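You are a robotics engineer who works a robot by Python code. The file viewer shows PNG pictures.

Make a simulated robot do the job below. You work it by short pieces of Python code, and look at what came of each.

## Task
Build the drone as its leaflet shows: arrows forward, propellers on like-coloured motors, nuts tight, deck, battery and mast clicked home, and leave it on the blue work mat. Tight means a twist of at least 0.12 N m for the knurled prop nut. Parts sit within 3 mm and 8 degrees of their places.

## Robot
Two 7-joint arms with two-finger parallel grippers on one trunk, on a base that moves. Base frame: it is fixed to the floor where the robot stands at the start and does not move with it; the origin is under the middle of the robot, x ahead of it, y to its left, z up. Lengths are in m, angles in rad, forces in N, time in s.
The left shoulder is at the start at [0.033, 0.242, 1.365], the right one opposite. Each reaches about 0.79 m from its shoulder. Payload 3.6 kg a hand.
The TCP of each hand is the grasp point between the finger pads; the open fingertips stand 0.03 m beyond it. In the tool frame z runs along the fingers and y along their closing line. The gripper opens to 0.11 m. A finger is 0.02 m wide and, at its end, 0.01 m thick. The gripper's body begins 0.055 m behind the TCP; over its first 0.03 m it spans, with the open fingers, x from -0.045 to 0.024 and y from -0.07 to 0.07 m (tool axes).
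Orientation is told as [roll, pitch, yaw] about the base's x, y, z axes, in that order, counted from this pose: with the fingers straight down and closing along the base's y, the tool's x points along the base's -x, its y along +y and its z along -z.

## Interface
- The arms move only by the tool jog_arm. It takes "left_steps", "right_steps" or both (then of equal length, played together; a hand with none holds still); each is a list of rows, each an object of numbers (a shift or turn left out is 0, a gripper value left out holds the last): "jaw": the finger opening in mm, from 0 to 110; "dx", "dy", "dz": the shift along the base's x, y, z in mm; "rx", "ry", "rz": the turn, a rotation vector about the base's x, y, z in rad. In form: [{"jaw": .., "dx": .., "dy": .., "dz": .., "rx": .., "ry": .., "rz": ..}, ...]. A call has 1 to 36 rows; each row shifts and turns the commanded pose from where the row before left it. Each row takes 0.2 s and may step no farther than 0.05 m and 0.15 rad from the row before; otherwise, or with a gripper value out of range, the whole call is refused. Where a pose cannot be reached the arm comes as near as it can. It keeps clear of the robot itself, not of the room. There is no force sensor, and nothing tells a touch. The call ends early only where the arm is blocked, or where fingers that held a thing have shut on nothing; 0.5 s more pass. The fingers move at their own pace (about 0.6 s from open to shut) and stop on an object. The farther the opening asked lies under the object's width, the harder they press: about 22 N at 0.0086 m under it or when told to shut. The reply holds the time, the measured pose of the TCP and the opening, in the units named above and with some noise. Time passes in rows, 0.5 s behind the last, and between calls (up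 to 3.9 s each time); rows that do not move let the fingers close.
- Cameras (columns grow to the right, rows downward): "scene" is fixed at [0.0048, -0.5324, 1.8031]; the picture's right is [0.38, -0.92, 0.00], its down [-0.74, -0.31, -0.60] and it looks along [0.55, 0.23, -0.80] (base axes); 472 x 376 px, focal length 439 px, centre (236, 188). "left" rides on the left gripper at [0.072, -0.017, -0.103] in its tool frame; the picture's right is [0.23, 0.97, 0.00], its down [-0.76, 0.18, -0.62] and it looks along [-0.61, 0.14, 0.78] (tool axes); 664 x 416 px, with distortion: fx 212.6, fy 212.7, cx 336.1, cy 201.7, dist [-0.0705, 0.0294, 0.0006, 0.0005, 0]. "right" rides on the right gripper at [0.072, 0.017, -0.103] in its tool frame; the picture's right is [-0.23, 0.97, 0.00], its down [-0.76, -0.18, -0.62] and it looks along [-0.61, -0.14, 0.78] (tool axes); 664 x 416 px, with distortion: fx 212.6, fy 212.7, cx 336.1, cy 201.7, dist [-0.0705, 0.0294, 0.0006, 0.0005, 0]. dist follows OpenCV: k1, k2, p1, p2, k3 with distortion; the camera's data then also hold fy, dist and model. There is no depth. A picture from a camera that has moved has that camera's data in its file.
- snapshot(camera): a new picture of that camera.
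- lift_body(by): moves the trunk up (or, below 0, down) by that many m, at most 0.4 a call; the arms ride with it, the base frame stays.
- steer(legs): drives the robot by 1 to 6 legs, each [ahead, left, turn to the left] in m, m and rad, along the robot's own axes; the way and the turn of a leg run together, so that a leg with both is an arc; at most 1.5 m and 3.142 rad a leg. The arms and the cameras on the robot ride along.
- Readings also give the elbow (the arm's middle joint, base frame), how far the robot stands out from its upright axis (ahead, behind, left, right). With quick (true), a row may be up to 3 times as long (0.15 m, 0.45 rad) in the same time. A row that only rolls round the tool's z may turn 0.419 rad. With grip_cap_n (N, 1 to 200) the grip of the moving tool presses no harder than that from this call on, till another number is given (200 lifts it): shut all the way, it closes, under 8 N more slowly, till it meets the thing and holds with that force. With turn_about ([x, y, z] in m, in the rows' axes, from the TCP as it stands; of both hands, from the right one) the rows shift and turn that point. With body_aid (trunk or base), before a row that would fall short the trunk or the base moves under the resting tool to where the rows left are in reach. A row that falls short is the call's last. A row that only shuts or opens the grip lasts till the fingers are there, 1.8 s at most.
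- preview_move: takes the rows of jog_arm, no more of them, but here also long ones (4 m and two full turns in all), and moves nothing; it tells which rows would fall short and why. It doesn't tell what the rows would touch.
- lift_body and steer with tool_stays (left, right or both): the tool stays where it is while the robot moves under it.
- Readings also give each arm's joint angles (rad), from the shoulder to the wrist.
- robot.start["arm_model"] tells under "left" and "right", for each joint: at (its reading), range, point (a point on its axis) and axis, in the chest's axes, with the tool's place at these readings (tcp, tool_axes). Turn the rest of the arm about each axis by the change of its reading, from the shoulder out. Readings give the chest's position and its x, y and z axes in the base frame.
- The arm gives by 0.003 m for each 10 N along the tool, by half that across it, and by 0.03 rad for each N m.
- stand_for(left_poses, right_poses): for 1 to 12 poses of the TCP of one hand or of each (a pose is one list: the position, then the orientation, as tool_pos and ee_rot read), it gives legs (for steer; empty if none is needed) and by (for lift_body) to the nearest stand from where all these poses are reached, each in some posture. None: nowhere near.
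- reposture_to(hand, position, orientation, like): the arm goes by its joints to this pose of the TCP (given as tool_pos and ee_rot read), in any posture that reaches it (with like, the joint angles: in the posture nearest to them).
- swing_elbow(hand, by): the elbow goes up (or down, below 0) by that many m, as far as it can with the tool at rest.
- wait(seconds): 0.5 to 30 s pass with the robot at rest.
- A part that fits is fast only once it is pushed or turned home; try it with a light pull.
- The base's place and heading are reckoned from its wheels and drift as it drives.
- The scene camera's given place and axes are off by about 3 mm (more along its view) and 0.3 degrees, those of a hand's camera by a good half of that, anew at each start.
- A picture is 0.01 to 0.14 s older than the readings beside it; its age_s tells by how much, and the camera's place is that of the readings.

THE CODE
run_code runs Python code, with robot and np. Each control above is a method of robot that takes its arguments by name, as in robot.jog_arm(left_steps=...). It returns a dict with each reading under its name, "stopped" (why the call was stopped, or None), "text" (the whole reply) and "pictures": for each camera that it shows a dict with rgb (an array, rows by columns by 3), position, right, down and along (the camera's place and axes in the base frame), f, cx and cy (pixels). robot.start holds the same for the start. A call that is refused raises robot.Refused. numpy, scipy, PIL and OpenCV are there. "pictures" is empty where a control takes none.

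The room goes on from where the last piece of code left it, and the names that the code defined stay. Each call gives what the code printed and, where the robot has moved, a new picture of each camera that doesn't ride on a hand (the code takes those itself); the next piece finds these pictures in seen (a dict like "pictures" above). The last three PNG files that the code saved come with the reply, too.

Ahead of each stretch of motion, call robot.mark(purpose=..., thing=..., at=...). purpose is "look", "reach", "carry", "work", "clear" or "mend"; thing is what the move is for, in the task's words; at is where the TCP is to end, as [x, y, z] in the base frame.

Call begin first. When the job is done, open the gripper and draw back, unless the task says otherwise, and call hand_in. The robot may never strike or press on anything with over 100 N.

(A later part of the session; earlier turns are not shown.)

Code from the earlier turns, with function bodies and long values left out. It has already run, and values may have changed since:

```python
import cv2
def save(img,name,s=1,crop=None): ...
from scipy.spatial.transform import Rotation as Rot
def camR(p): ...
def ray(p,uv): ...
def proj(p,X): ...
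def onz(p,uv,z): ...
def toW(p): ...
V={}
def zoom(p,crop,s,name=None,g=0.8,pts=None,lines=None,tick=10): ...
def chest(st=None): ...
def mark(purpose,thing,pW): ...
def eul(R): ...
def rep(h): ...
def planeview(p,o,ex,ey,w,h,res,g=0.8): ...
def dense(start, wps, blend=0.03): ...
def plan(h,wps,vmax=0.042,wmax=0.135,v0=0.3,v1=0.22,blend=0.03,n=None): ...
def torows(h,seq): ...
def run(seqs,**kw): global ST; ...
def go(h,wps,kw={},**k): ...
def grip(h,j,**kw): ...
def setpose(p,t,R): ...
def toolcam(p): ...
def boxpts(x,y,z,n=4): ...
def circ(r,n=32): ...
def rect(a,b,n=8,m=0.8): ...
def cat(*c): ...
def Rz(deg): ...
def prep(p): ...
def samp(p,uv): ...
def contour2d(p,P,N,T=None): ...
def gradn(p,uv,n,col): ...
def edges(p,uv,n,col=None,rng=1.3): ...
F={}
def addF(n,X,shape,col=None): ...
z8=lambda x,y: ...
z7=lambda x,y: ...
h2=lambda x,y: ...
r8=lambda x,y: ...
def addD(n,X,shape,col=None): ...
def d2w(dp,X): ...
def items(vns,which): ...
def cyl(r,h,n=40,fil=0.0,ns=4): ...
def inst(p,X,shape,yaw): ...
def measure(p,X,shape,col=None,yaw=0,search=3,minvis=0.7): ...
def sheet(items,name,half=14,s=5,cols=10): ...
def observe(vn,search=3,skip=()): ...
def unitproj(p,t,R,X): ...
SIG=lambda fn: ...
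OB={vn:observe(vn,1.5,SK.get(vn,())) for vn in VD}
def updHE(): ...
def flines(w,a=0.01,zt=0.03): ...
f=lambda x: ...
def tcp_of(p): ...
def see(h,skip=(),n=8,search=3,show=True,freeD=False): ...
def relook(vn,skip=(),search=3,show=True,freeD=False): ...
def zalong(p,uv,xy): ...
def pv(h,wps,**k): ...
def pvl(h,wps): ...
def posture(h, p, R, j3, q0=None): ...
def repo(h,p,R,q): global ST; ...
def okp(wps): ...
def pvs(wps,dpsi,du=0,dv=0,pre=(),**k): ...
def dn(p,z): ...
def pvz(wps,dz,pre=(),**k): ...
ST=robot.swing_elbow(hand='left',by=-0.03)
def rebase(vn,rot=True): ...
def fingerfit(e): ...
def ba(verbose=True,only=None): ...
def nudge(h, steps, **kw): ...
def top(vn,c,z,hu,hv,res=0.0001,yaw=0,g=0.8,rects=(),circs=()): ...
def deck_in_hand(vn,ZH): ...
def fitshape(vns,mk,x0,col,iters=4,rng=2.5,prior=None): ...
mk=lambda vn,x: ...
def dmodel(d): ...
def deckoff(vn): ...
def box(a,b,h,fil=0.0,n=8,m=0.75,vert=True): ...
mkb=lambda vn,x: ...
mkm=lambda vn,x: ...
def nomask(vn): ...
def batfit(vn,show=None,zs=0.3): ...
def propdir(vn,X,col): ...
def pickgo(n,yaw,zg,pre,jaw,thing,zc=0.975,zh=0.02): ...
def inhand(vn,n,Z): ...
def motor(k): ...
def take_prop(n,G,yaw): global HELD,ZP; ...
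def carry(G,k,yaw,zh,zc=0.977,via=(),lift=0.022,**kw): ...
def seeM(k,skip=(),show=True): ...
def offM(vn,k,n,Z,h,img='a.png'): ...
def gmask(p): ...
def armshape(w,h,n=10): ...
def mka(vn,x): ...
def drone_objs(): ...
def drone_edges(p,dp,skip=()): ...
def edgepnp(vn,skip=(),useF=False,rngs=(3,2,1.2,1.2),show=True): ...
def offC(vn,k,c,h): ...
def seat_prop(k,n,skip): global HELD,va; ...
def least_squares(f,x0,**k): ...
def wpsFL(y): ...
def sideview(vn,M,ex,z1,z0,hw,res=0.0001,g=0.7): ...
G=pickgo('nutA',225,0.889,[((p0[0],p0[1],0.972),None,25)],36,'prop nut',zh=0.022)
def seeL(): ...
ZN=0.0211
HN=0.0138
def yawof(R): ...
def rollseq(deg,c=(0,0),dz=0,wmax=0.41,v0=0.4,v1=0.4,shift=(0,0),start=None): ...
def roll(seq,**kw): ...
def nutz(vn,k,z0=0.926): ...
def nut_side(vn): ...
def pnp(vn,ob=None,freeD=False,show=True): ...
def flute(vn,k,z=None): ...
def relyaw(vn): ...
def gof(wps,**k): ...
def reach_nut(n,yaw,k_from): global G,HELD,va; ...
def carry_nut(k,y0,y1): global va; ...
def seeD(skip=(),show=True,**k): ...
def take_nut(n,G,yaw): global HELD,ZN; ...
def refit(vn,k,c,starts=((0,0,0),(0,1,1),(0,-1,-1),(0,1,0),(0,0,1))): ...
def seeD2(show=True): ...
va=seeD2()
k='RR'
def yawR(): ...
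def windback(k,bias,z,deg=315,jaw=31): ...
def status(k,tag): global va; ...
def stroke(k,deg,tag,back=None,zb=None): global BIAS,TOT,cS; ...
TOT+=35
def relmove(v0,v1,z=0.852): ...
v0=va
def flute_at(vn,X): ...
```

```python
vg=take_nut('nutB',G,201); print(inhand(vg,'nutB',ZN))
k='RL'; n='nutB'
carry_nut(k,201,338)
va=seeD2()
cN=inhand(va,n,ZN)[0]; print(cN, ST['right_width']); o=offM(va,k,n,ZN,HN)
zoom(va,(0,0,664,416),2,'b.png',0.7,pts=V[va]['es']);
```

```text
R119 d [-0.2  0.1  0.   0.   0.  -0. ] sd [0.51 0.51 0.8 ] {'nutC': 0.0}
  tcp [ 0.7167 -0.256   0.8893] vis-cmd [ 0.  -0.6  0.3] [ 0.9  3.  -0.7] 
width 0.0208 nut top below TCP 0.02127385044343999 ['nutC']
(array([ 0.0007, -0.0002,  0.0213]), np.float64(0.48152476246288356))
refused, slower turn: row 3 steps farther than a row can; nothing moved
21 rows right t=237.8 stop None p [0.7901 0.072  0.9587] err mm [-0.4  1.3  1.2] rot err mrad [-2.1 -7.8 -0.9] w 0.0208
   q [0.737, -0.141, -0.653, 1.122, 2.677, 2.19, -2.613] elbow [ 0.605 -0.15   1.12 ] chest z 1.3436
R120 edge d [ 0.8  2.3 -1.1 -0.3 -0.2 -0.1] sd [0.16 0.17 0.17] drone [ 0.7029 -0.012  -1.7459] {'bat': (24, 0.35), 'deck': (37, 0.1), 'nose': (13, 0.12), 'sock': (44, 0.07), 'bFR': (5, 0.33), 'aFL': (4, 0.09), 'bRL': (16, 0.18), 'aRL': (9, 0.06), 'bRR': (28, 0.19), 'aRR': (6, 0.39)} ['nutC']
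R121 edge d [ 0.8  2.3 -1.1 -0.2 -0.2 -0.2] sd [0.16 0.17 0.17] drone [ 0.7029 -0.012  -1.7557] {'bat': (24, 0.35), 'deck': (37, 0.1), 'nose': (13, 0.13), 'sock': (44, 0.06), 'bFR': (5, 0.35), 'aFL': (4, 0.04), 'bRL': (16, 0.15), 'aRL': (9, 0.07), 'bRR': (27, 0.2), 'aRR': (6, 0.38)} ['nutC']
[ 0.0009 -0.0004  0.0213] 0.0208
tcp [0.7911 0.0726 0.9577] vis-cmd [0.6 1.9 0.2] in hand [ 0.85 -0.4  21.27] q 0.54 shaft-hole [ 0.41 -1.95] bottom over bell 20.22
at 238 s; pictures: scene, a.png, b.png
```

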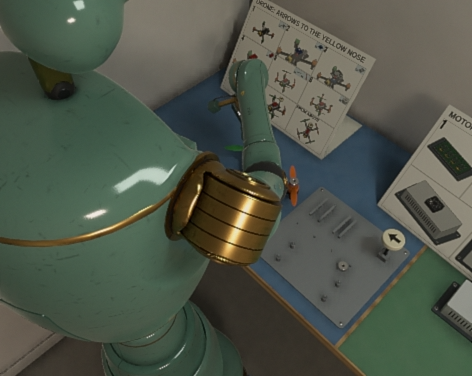

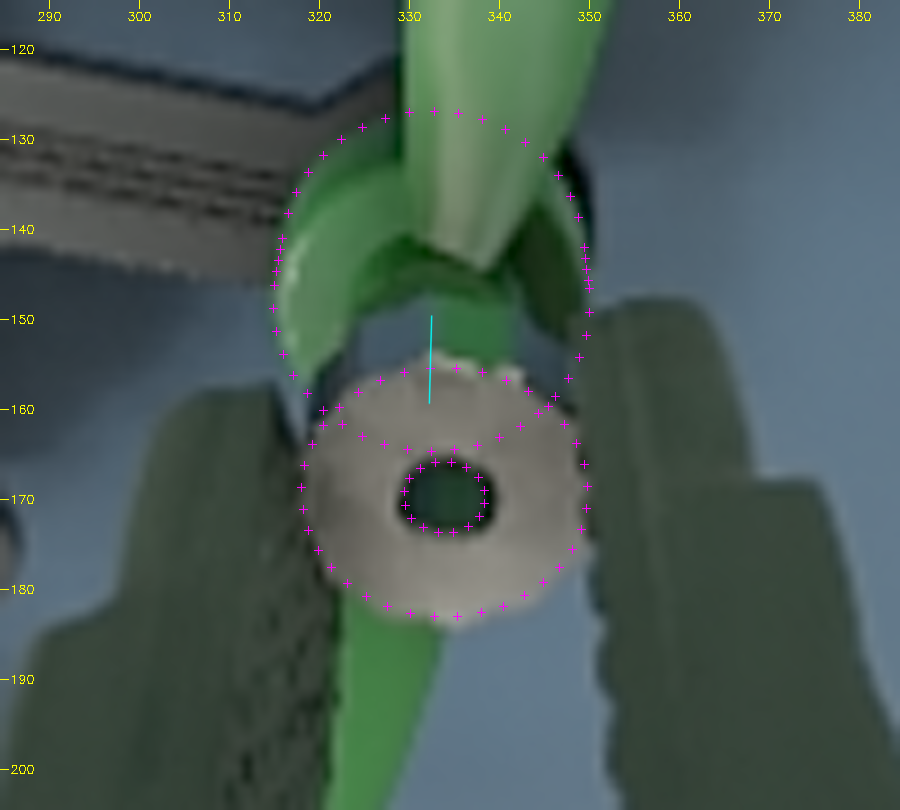

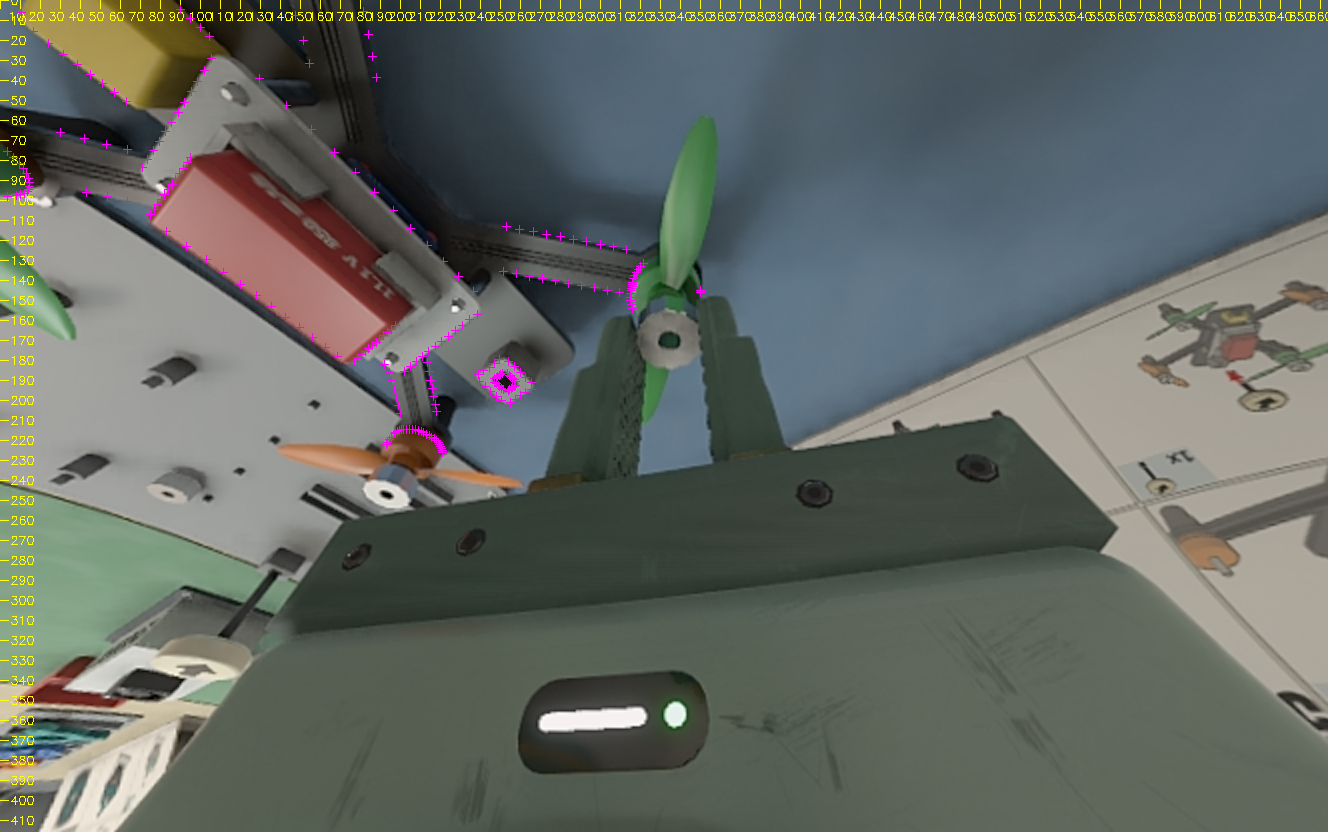

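```python
def set_nut(k,n,o):
    global va,BIAS
    nudge('right',[(o[0]*.45,o[1]*.45,-(o[2]-18.2)/2)]*2,quiet=True)
    va=seeD2(False); o=offC(va,k,cN,HN); assert np.hypot(o[0],o[1])<1.0
    BIAS=(tcp_of(V[va])[0]-V[va]['cmd'][0])*1e3
    d=o[2]-10.2
    nudge('right',[(o[0]*.6,o[1]*.6,-0.2*d),(0,0,-.32*d),(0,0,-.3*d),(0,0,-.18*d)],quiet=True)
    va=seeD2(False); o=offM(va,k,n,ZN,HN); return o
o=set_nut(k,n,o)
rows,_=torows('right',rollseq(-315,cN,-1)); print(robot.preview_move(right_steps=rows)['text'])
```

```text
R122 tcp [0.7915 0.0705 0.9555] vis-cmd [0.7 1.6 0. ] shaft-hole [-0.04  0.16] bottom over bell 18.06
tcp [0.7914 0.0707 0.9496] vis-cmd [0.6 1.7 2. ] in hand [ 0.8  -0.23 21.27] q 0.59 shaft-hole [-0.08 -0.13] bottom over bell 12.16
every row is in reach
at 240 s; pictures: scene, a.png
```

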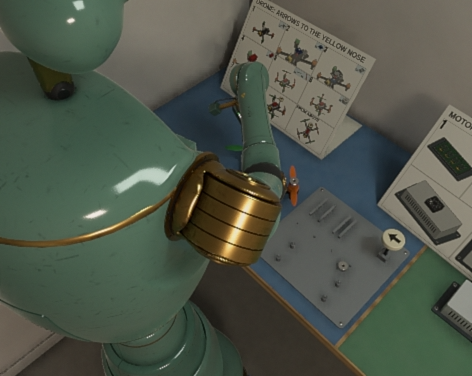

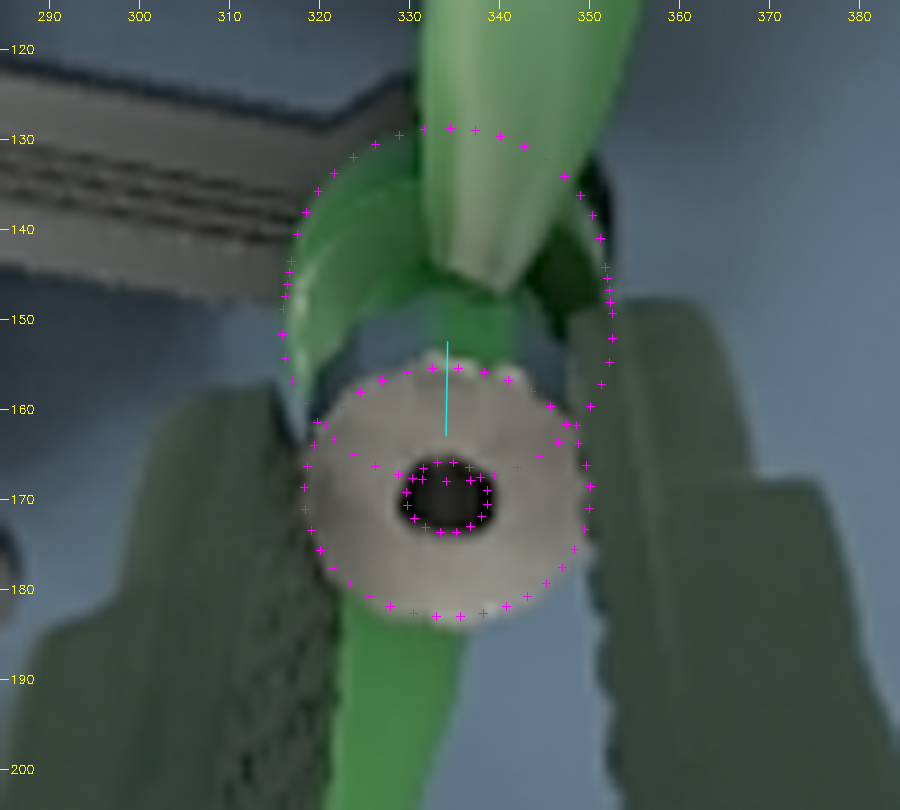

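```python
M=motor(k); mark('work','prop nut',[M[0],M[1],0.9425])
status(k,'start')
roll(rollseq(-315,cN,-0.8),quiet=True); TOT=315
status(k,'s1'); o=offM(va,k,n,ZN,HN); rep('right')
```

```text
start R124 sc 0.57 yaw 338 lag: read -0.9 cam -1.6 w 0.0207 j7 -2.608 flute (29.3, 21.4, 0.26) top 0.9287 vis-cmd [0.6 1.7 2. ] off [-0.9 -0.1] z 0.9496 dyaw -1.68 elb [ 0.6  -0.15  1.12]
s1 R125 sc 0.66 yaw 23 lag: read 0.7 cam 3.1 w 0.0207 j7 2.719 flute (16.5, 23.3, 0.22) top 0.9275 vis-cmd [0.6 1.3 1.6] off [-0.3 -0.6] z 0.9484 dyaw -1.88 elb [ 0.58 -0.13  1.11]
tcp [0.7911 0.071  0.9484] vis-cmd [0.6 1.3 1.6] in hand [ 0.53 -0.24 21.27] q 0.46 shaft-hole [-0.06 -0.2 ] bottom over bell 10.97
right t=243.2 stop None p [0.7895 0.0698 0.9489] err mm [-1.   0.1  2.1] rot err mrad [ 4.4 -7.9  0.7] w 0.0207
   q [0.651, -0.267, -0.414, 1.107, 2.4, 2.187, 2.719] elbow [ 0.579 -0.128  1.114] chest z 1.3433
at 243 s; pictures: scene, a.png
```

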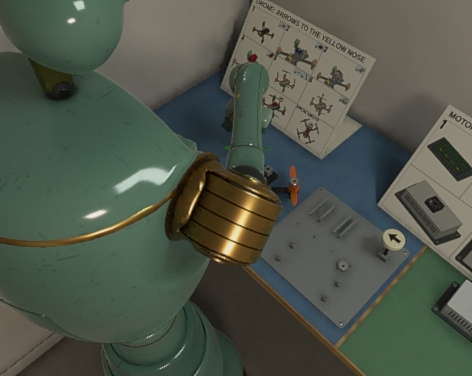

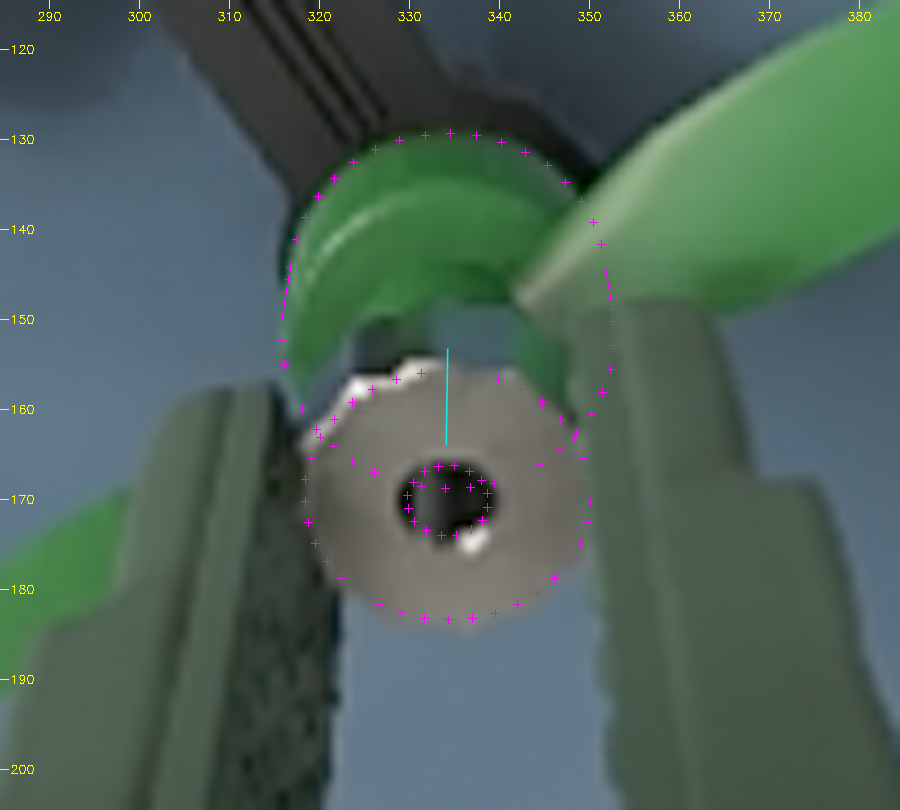

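```python
windback(k,BIAS[:2],0.945-BIAS[2]*1e-3,315); status(k,'  open')
stroke(k,315,'s2',315,0.9445)
assert nutz(va,k)[0]<0.9275
stroke(k,315,'s3',315,0.944)
stroke(k,315,'s4',270,0.943)
zoom(va,(235,95,435,225),5,'a.png',0.7);
```

```text
open R126 sc 0.54 yaw 338 lag: read 1.1 cam 1.2 w 0.0306 j7 -2.592 flute (15.6, 7.5, 0.26) top 0.9274 vis-cmd [ 1.1  2.7 -0.2] off [-0.7 -0.8] z 0.9448 dyaw -1.72 elb [ 0.6  -0.15  1.12]
s2 TOT 630 w0 0.0210 R127 sc 0.67 yaw 23 lag: read -6.3 cam -5.7 w 0.021 j7 2.723 flute (29.8, 7.1, 0.22) top 0.9267 vis-cmd [0.5 2.5 0.6] off [ 0.2 -0.3] z 0.9445 dyaw -1.76 elb [ 0.58 -0.12  1.12]
  open R128 sc 0.56 yaw 338 lag: read -0.9 cam -0.5 w 0.0305 j7 -2.578 flute (0.8, 22.8, 0.26) top 0.9267 vis-cmd [1.2 2.7 0.3] off [-0.1 -0. ] z 0.9450 dyaw -1.77 elb [ 0.6  -0.15  1.12]
s3 TOT 945 w0 0.0210 R129 sc 0.66 yaw 23 lag: read -2.3 cam 1.0 w 0.021 j7 2.735 flute (17.1, 24.0, 0.25) top 0.9255 vis-cmd [ 1.1  3.  -0.2] off [ 0.1 -0.4] z 0.9434 dyaw -1.79 elb [ 0.58 -0.13  1.11]
  open R130 sc 0.52 yaw 338 lag: read 1.1 cam 3.6 w 0.0307 j7 -2.623 flute (15.7, 7.5, 0.24) top 0.9259 vis-cmd [ 1.5  3.  -0.6] off [-0.4 -0.3] z 0.9431 dyaw -1.76 elb [ 0.6  -0.15  1.12]
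s4 TOT 1260 w0 0.0208 R131 sc 0.68 yaw 23 lag: read 0.7 cam 2.0 w 0.0208 j7 2.724 flute (0.2, 7.1, 0.2) top 0.9252 vis-cmd [ 0.7  2.7 -0.5] off [ 0.7 -0.1] z 0.9421 dyaw -1.86 elb [ 0.58 -0.13  1.11]
  open R132 sc 0.52 yaw 293 lag: read -1.5 cam -2.1 w 0.0306 j7 -1.868 flute (1.0, 8.1, 0.28) top 0.9251 vis-cmd [ 0.4  2.8 -0.7] off [1.  0.3] z 0.9430 dyaw -1.83 elb [ 0.59 -0.14  1.11]
at 275 s; pictures: scene, a.png
```

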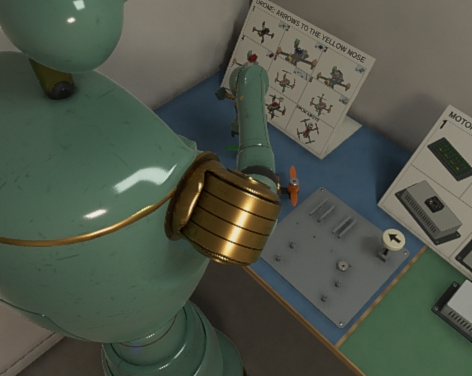

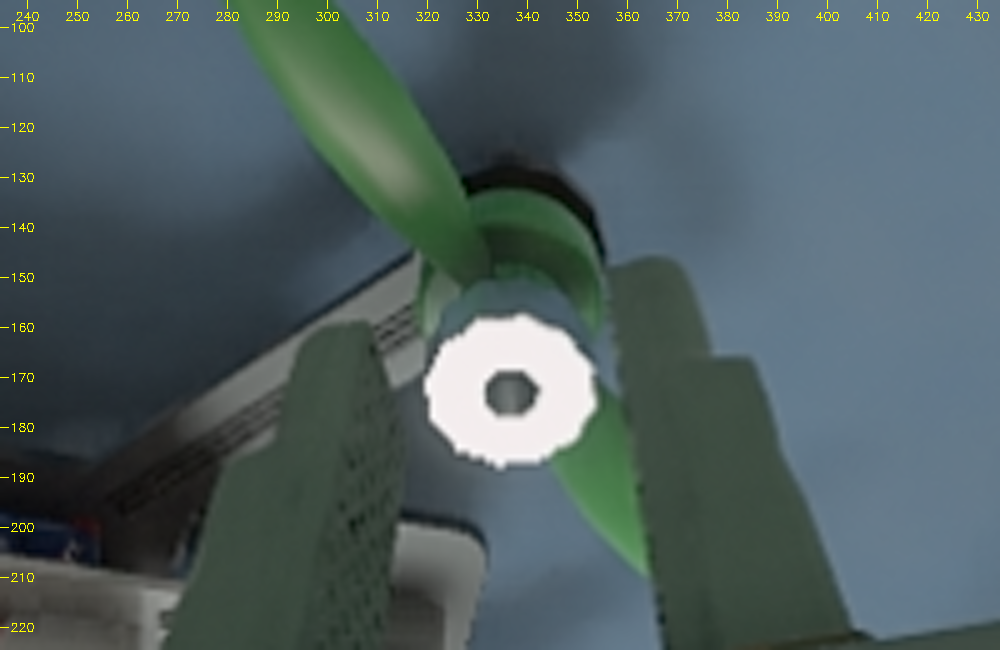

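```python
stroke(k,197,'s5')
zoom(va,(235,95,435,225),5,'a.png',0.7);
```

```text
s5 TOT 1457 w0 0.0209 R133 sc 0.59 yaw 96 lag: read -2.4 cam -2.1 w 0.0221 j7 1.459 flute (4.1, 28.2, 0.24) top 0.9247 vis-cmd [ 1.   1.8 -0.5] off [-0.1  1. ] z 0.9425 dyaw -1.95 elb [ 0.58 -0.13  1.11]
at 278 s; pictures: scene, a.png
```

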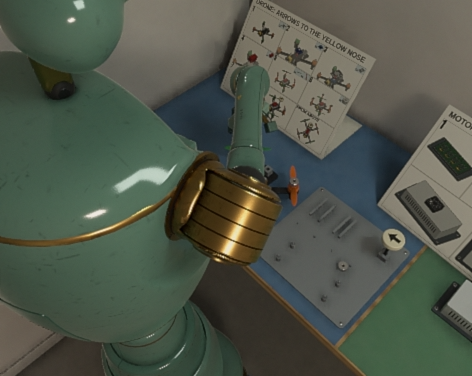

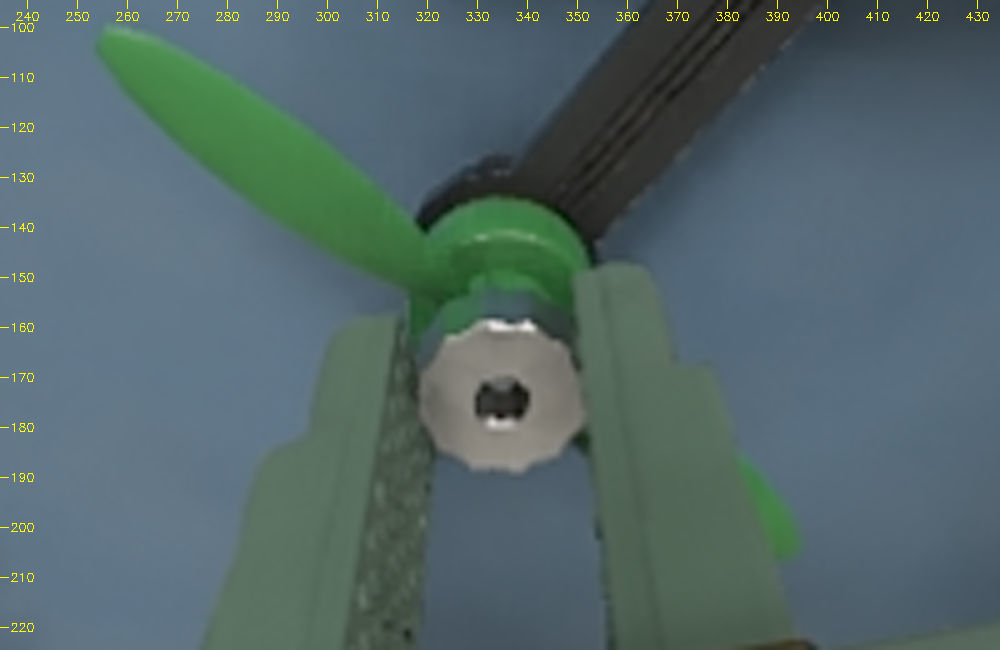

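```python
roll(rollseq(-38,cS,0,wmax=0.2),quiet=True); TOT+=38
v0=status(k,'chk')
f0=flute(v0,k)
if abs(f0[0]-4.1)<3:
    grip('right',31,quiet=True)
    status(k,'opened'); print(relmove(v0,va))
zoom(va,(235,95,435,225),5,'a.png',0.7);
```

```text
chk R134 sc 0.71 yaw 58 lag: read 2.9 cam 3.9 w 0.0221 j7 2.126 flute (2.5, 4.2, 0.25) top 0.9245 vis-cmd [ 0.9  3.  -0.5] off [ 0.3 -0.3] z 0.9424 dyaw -2.04 elb [ 0.58 -0.13  1.11]
opened R135 sc 0.70 yaw 58 lag: read -8.1 cam -4.0 w 0.0311 j7 2.133 flute (3.8, 6.1, 0.24) top 0.9247 vis-cmd [ 0.3  3.4 -0. ] off [ 0.8 -0.7] z 0.9429 dyaw -2.02 elb [ 0.57 -0.13  1.11]
(array([-0.84,  0.78,  0.64, -0.56,  0.68, -8.6 ]), 76, np.float64(0.169))
at 280 s; pictures: scene, a.png
```

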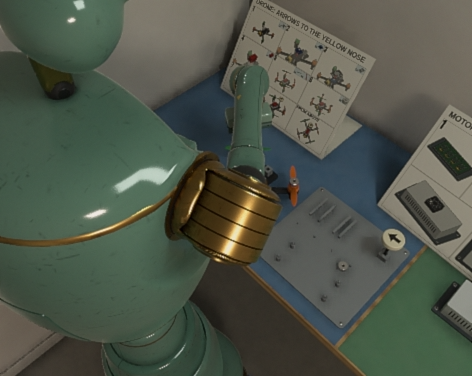

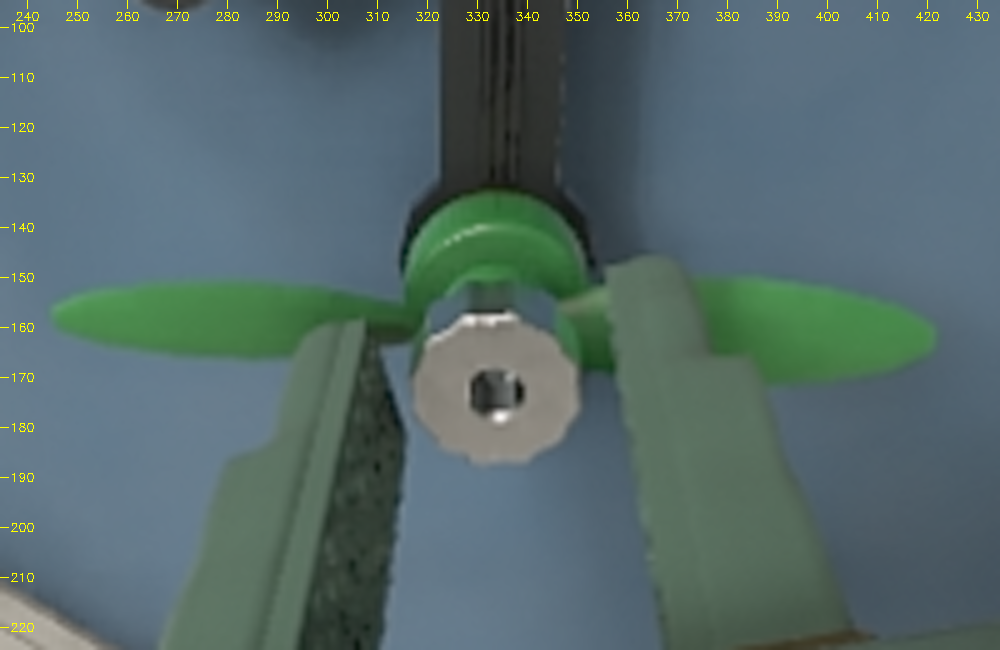

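```python
def gof(wps,**k): go('right',wps,**k)
rebase(va,False)
reach_nut('nutC',201,'RL')
print(list(OB[va]),flute_at(va,F['nutC']['X']))
save(V[va]['rgb'],'b.png',2)
```

```text
23 rows right t=285.3 stop None p [ 0.7138 -0.3227  0.9094] err mm [-1.  -1.5  0.4] rot err mrad [-5.3  5.5 -0.9] w 0.0361
   q [-0.094, 0.389, 0.143, 1.934, 2.707, 2.307, -0.944] elbow [ 0.433 -0.387  1.055] chest z 1.343
R136 d [ 0.6 -0.5 -0.2 -0.  -0.1  0. ] sd [0.49 0.21 0.91] {'nutC': 0.0}
  tcp [ 0.7145 -0.323   0.9096] vis-cmd [-0.3 -1.9  0.6] [-4.8  5.9 -1.1] 
['nutC'] (7.0, 0.28)
at 285 s; pictures: scene, b.png
```

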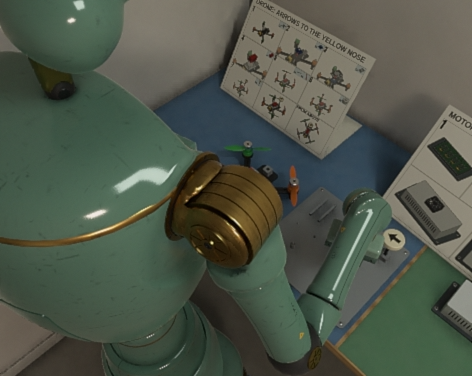

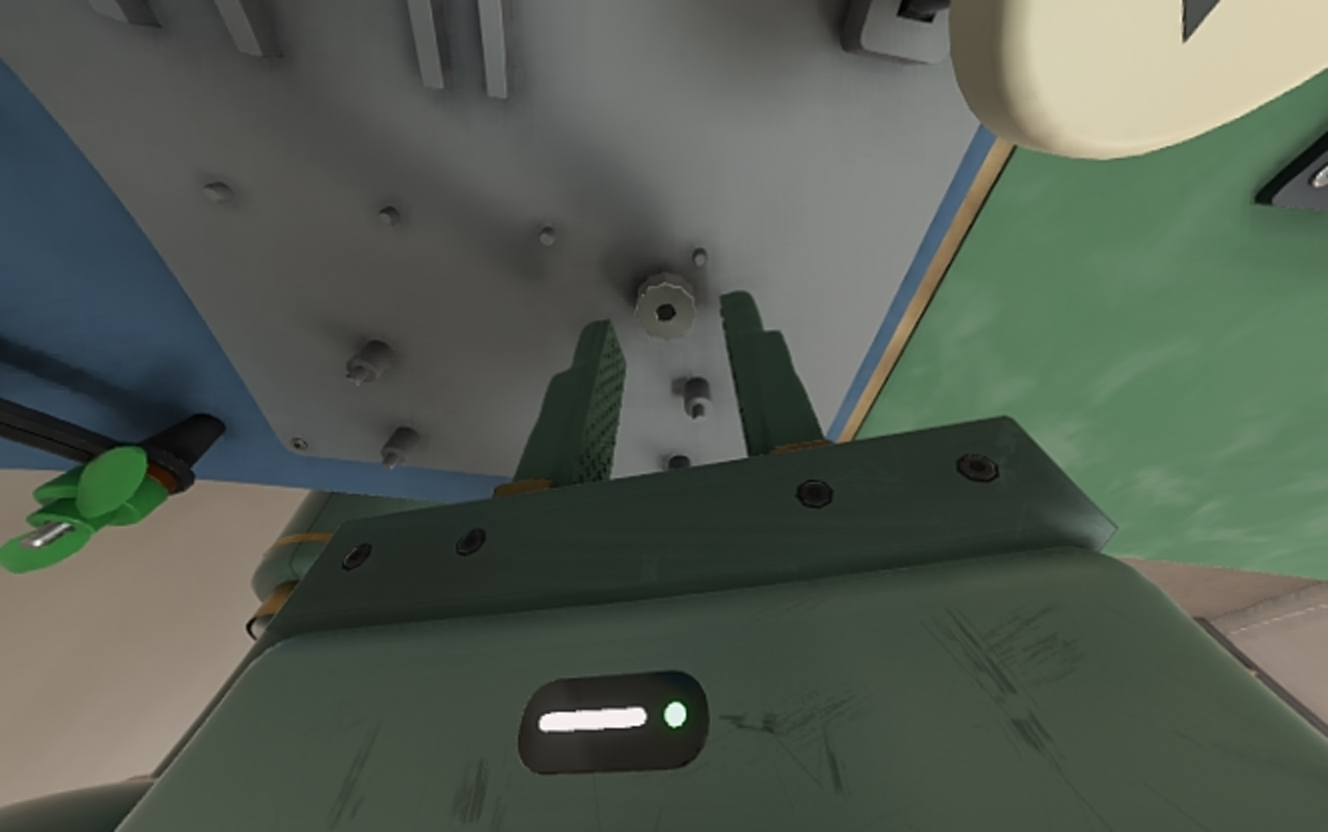

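```python
k='FR'; n='nutC'
vg=take_nut(n,G,201); print(inhand(vg,n,ZN))
carry_nut(k,201,328)
va=seeD2()
cN=inhand(va,n,ZN)[0]; print(cN, ST['right_width']); o=offM(va,k,n,ZN,HN)
zoom(va,(0,0,664,416),2,'b.png',0.7,pts=V[va]['es']);
rows,_=torows('right',rollseq(-315,cN,-10)); print(robot.preview_move(right_steps=rows)['text'])
```

```text
tcp [ 0.7156 -0.3225  0.8886] vis-cmd [ 0.8 -1.4 -0.4] [-3.2  5.7  0.9] 
width 0.0225 nut top below TCP 0.02052352863917095 []
(array([-0.0001, -0.0003,  0.0205]), np.float64(0.5566003051288249))
20 rows right t=291.9 stop None p [ 0.615  -0.0936  0.9576] err mm [0.3 0.5 0.1] rot err mrad [ 0.7 -6.4 -1.3] w 0.0225
   q [0.309, 0.485, -0.894, 2.194, 2.705, 2.489, -2.211] elbow [ 0.539 -0.362  1.071] chest z 1.344
R138 edge d [ 1.   1.5 -1.  -0.  -0.  -0. ] sd [0.21 0.2  0.27] drone [ 0.7029 -0.012  -1.8281] {'bat': (10, 0.99), 'deck': (33, 0.21), 'nose': (26, 0.14), 'bFR': (20, 0.17), 'aFR': (18, 0.21), 'aFL': (15, 0.17), 'bRL': (28, 0.13), 'aRL': (12, 0.15), 'aRR': (6, 0.16)} []
R139 edge d [ 1.   1.5 -1.  -0.  -0.   0.1] sd [0.21 0.2  0.27] drone [ 0.7029 -0.012  -1.8099] {'bat': (10, 0.99), 'deck': (33, 0.19), 'nose': (26, 0.12), 'bFR': (19, 0.2), 'aFR': (18, 0.24), 'aFL': (15, 0.2), 'bRL': (28, 0.15), 'aRL': (12, 0.13), 'aRR': (6, 0.18)} []
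[-0.0001 -0.0004  0.0205] 0.0225
tcp [ 0.6152 -0.0935  0.9562] vis-cmd [ 0.5  0.6 -1.3] in hand [-0.14 -0.39 20.52] q 0.57 shaft-hole [-0.2  -0.52] bottom over bell 19.53
every row is in reach
at 292 s; pictures: scene, a.png, b.png
```

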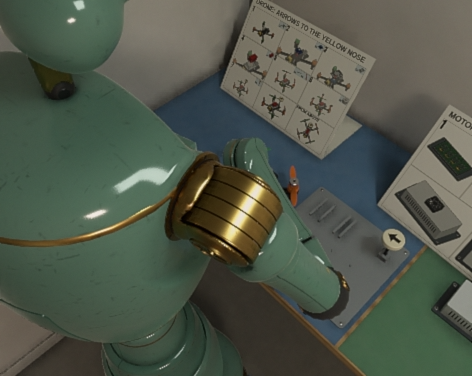

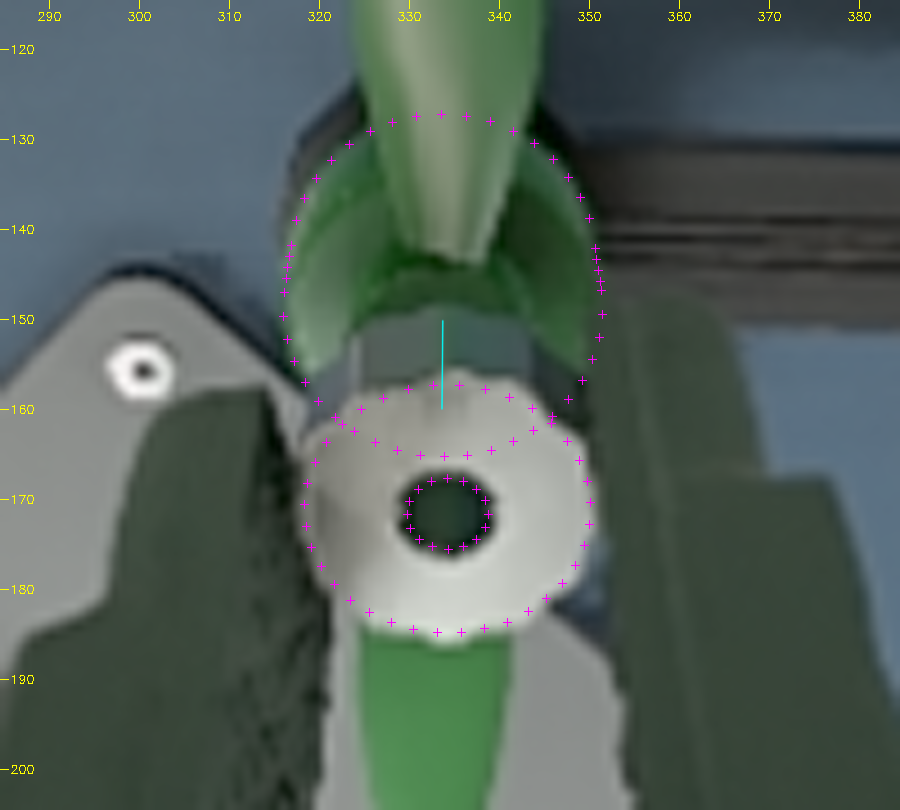

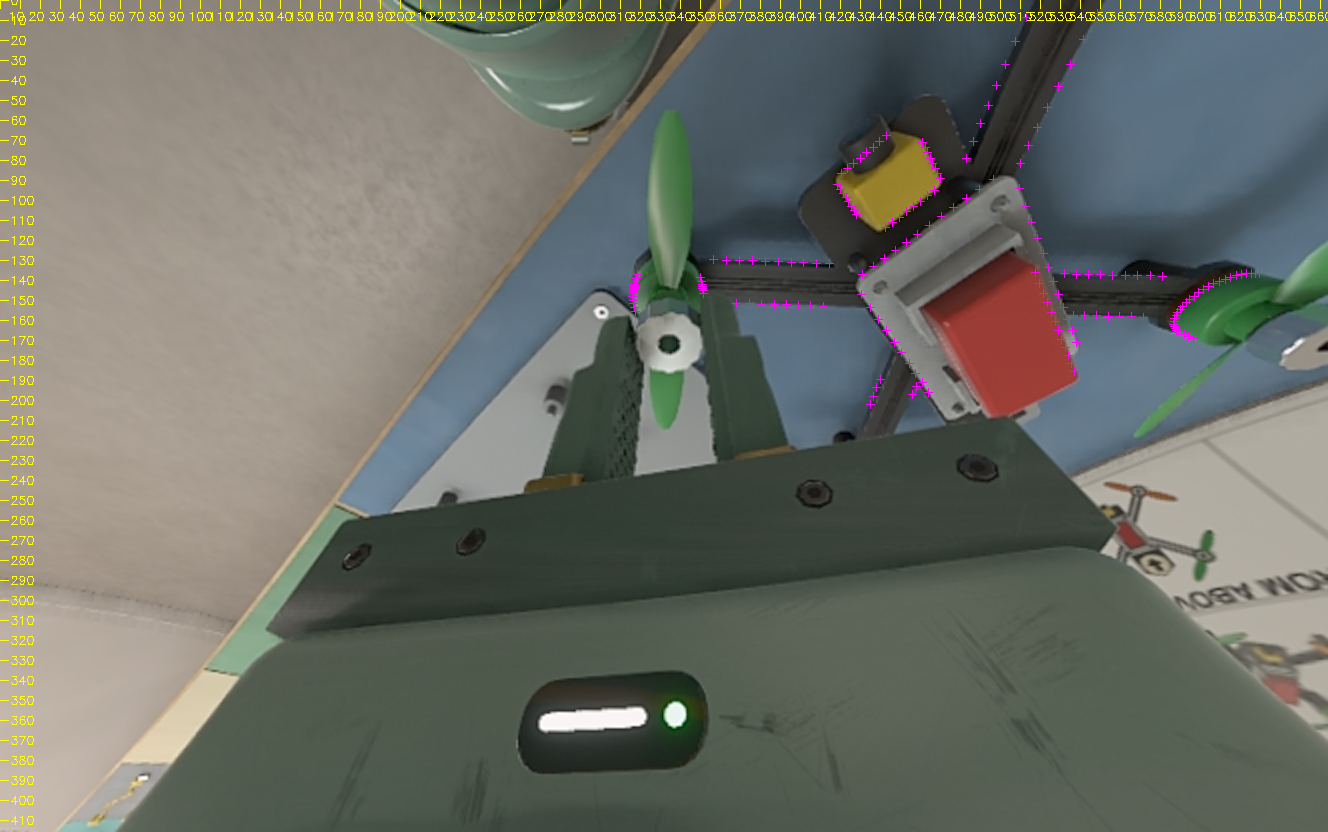

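```python
BIAS=(tcp_of(V[va])[0]-V[va]['cmd'][0])*1e3
d=o[2]-10.5
nudge('right',[(o[0]*.7,o[1]*.7,-0.22*d),(0,0,-.32*d),(0,0,-.3*d),(0,0,-.16*d)],quiet=True)
status(k,'start'); o=offM(va,k,n,ZN,HN)
```

```text
start R140 sc 0.56 yaw 328 lag: read -3.3 cam -3.8 w 0.0223 j7 -2.208 flute (16.2, 18.4, 0.22) top 0.929 vis-cmd [0.3 0.6 1.1] off [ 0.1 -0.6] z 0.9496 dyaw -1.83 elb [ 0.53 -0.36  1.07]
tcp [ 0.6149 -0.0939  0.9496] vis-cmd [0.3 0.6 1.1] in hand [-0.41 -0.35 20.52] q 0.50 shaft-hole [-0.25  0.03] bottom over bell 12.88
at 293 s; pictures: scene, a.png
```

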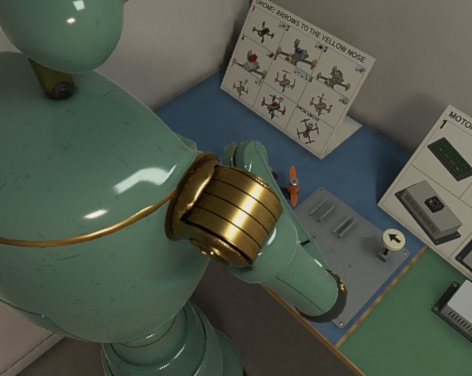

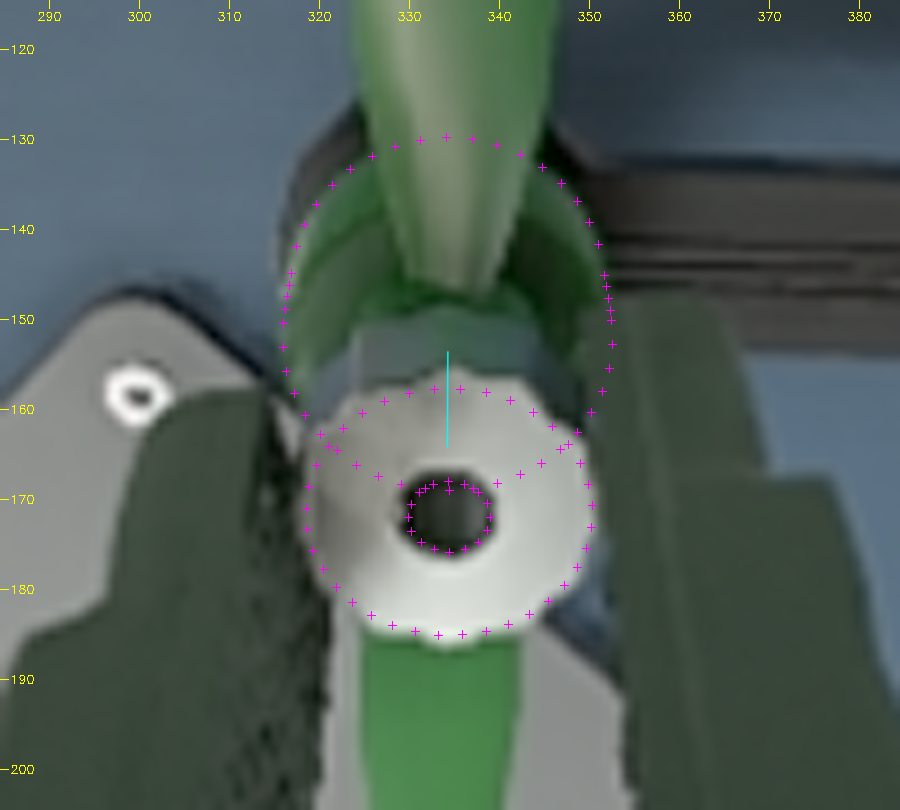

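```python
M=motor(k); mark('work','prop nut',[M[0],M[1],0.9425])
roll(rollseq(-320,cN,-0.6),quiet=True); TOT=320
status(k,'s1'); o=offM(va,k,n,ZN,HN); rep('right')
```

```text
s1 R141 sc 0.69 yaw 8 lag: read -3.5 cam -3.4 w 0.0208 j7 2.34 flute (13.8, 6.0, 0.18) top 0.9271 vis-cmd [-0.3  1.2 -1.5] off [ 0.7 -0.7] z 0.9464 dyaw -2.06 elb [ 0.39 -0.25  1.03]
tcp [ 0.614  -0.0933  0.9464] vis-cmd [-0.3  1.2 -1.5] in hand [-1.22 -0.37 20.52] q 0.56 shaft-hole [-0.63 -0.41] bottom over bell 9.68
right t=296.4 stop None p [ 0.6123 -0.0947  0.9479] err mm [-2.1 -0.2  0. ] rot err mrad [-3.7 -2.5 -3.5] w 0.0208
   q [-0.105, -0.049, -0.389, 2.169, 1.775, 2.808, 2.34] elbow [ 0.389 -0.246  1.032] chest z 1.3441
at 296 s; pictures: scene, a.png
```

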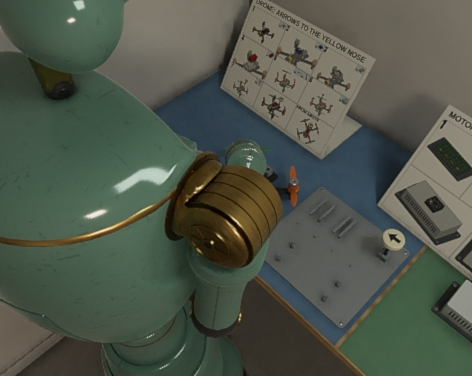

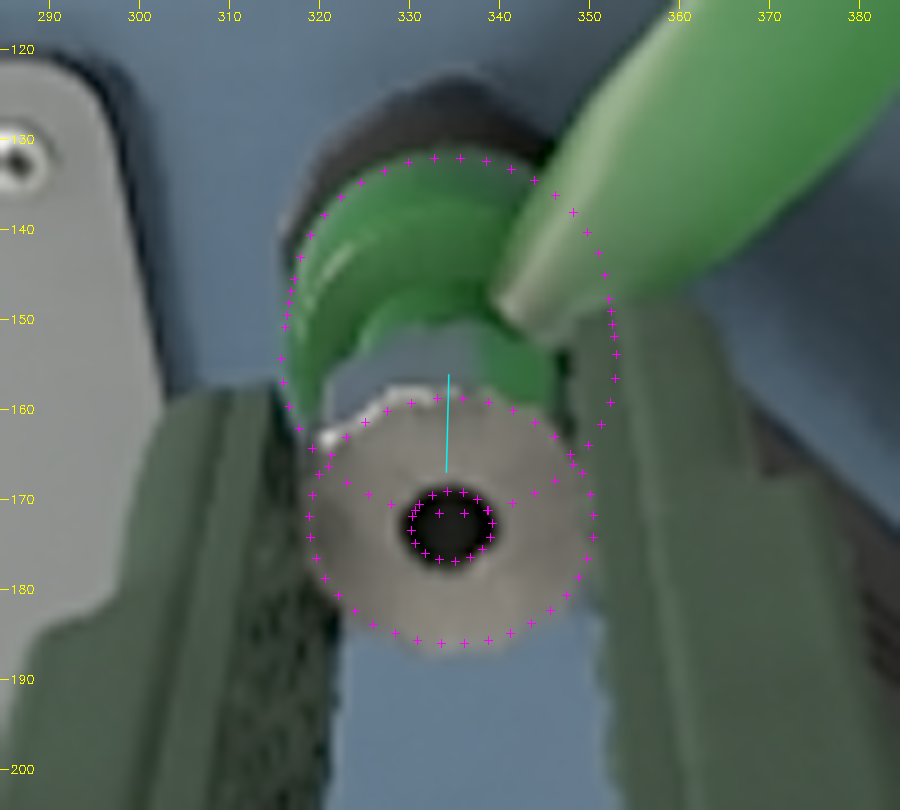

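```python
TOT=302
windback(k,BIAS[:2],0.945-BIAS[2]*1e-3,314); status(k,'  open')
stroke(k,297,'s2',315,0.9445)
assert nutz(va,k)[0]<0.9277
stroke(k,315,'s3',315,0.944)
stroke(k,315,'s4',315,0.943)
zoom(va,(235,95,435,225),5,'a.png',0.7);
```

```text
open R142 sc 0.56 yaw 322 lag: read 3.4 cam 5.1 w 0.0309 j7 -2.131 flute (15.0, 22.7, 0.24) top 0.9276 vis-cmd [ 0.7  1.3 -1. ] off [-0.1 -0.8] z 0.9453 dyaw -2.00 elb [ 0.53 -0.36  1.06]
s2 TOT 599 w0 0.0208 R143 sc 0.70 yaw 25 lag: read -9.2 cam -8.9 w 0.0208 j7 2.084 flute (18.4, 23.9, 0.18) top 0.9272 vis-cmd [0.5 1.3 0.2] off [ 0.4 -0. ] z 0.9455 dyaw -1.96 elb [ 0.39 -0.24  1.03]
  open R144 sc 0.66 yaw 340 lag: read 1.2 cam 1.1 w 0.031 j7 -2.402 flute (17.7, 7.6, 0.24) top 0.9268 vis-cmd [ 0.4  1.9 -1.4] off [ 0.1 -0.3] z 0.9441 dyaw -2.08 elb [ 0.53 -0.36  1.07]
s3 TOT 914 w0 0.0206 R145 sc 0.65 yaw 25 lag: read -12.2 cam -10.9 w 0.0206 j7 2.107 flute (2.1, 7.7, 0.27) top 0.9264 vis-cmd [0.3 2.1 0. ] off [ 0.3 -0.3] z 0.9444 dyaw -2.00 elb [ 0.39 -0.25  1.03]
  open R146 sc 0.65 yaw 340 lag: read 2.2 cam 2.5 w 0.0308 j7 -2.372 flute (2.0, 21.8, 0.24) top 0.9262 vis-cmd [-0.4  1.9 -1.2] off [0.8 0.1] z 0.9442 dyaw -2.06 elb [ 0.53 -0.37  1.07]
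s4 TOT 1229 w0 0.0207 R147 sc 0.70 yaw 25 lag: read -7.2 cam -6.0 w 0.0207 j7 2.105 flute (18.4, 23.7, 0.17) top 0.9255 vis-cmd [-0.5  2.   0.3] off [1.  0.1] z 0.9446 dyaw -1.90 elb [ 0.39 -0.25  1.03]
  open R148 sc 0.64 yaw 340 lag: read -2.8 cam -0.4 w 0.0309 j7 -2.379 flute (16.6, 6.6, 0.25) top 0.9251 vis-cmd [-0.7  2.4 -1.5] off [ 0.3 -0.5] z 0.9426 dyaw -1.89 elb [ 0.53 -0.36  1.07]
at 328 s; pictures: scene, a.png
```

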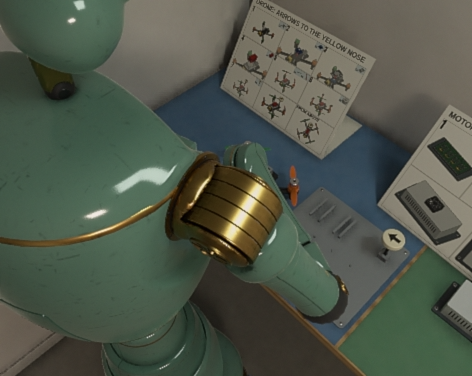

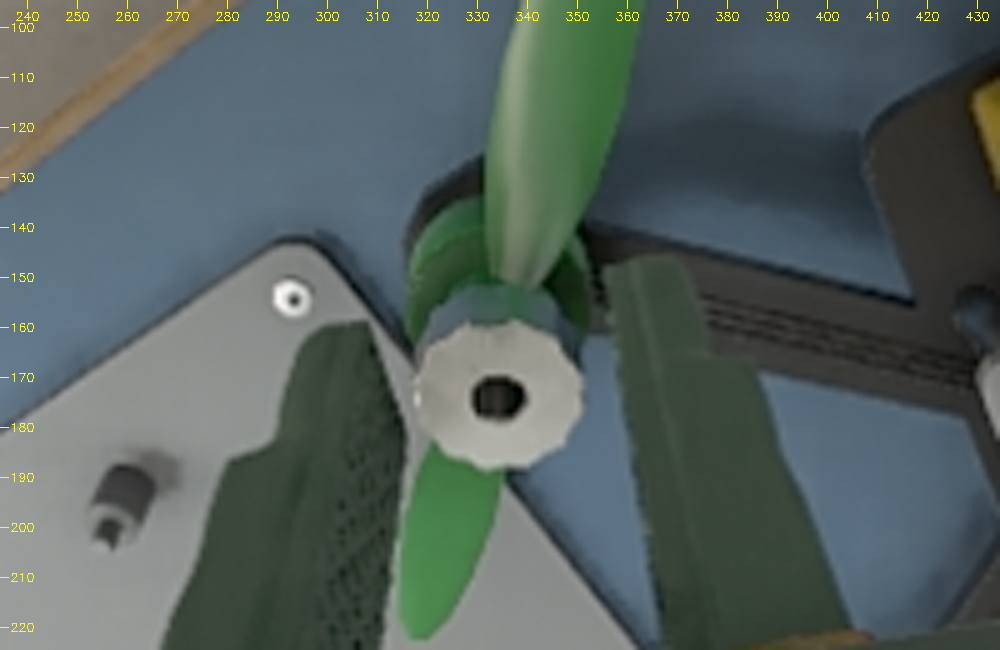

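```python
stroke(k,228,'s5'); f0=flute(va,k)
roll(rollseq(-38,cS,0,wmax=0.2),quiet=True); TOT+=38
v0=status(k,'chk'); f1=flute(v0,k)
if abs((f0[0]-f1[0]+15)%30-15)<3:
    grip('right',31,quiet=True)
    status(k,'opened'); print(relmove(v0,va))
zoom(va,(235,95,435,225),5,'a.png',0.7);
```

```text
s5 TOT 1457 w0 0.0206 R149 sc 0.77 yaw 112 lag: read -1.6 cam -1.2 w 0.0224 j7 0.562 flute (18.9, 26.9, 0.24) top 0.9244 vis-cmd [-0.3  0.7 -1.1] off [-0.3  1.7] z 0.9423 dyaw -1.69 elb [ 0.39 -0.25  1.03]
chk R150 sc 0.60 yaw 74 lag: read 3.6 cam 6.8 w 0.0217 j7 1.23 flute (19.5, 5.1, 0.24) top 0.9248 vis-cmd [-0.9  0.7 -1.8] off [0.7 1.6] z 0.9415 dyaw -1.59 elb [ 0.39 -0.25  1.03]
opened R151 sc 0.62 yaw 74 lag: read -3.4 cam -2.5 w 0.0306 j7 1.234 flute (19.5, 5.6, 0.29) top 0.9249 vis-cmd [-1.3  0.4 -1. ] off [0.9 2.1] z 0.9424 dyaw -1.71 elb [ 0.39 -0.25  1.04]
(array([-0.16, -0.18, -0.02, -0.45, -0.54, -9.23]), 156, np.float64(0.303))
at 335 s; pictures: scene, a.png
```

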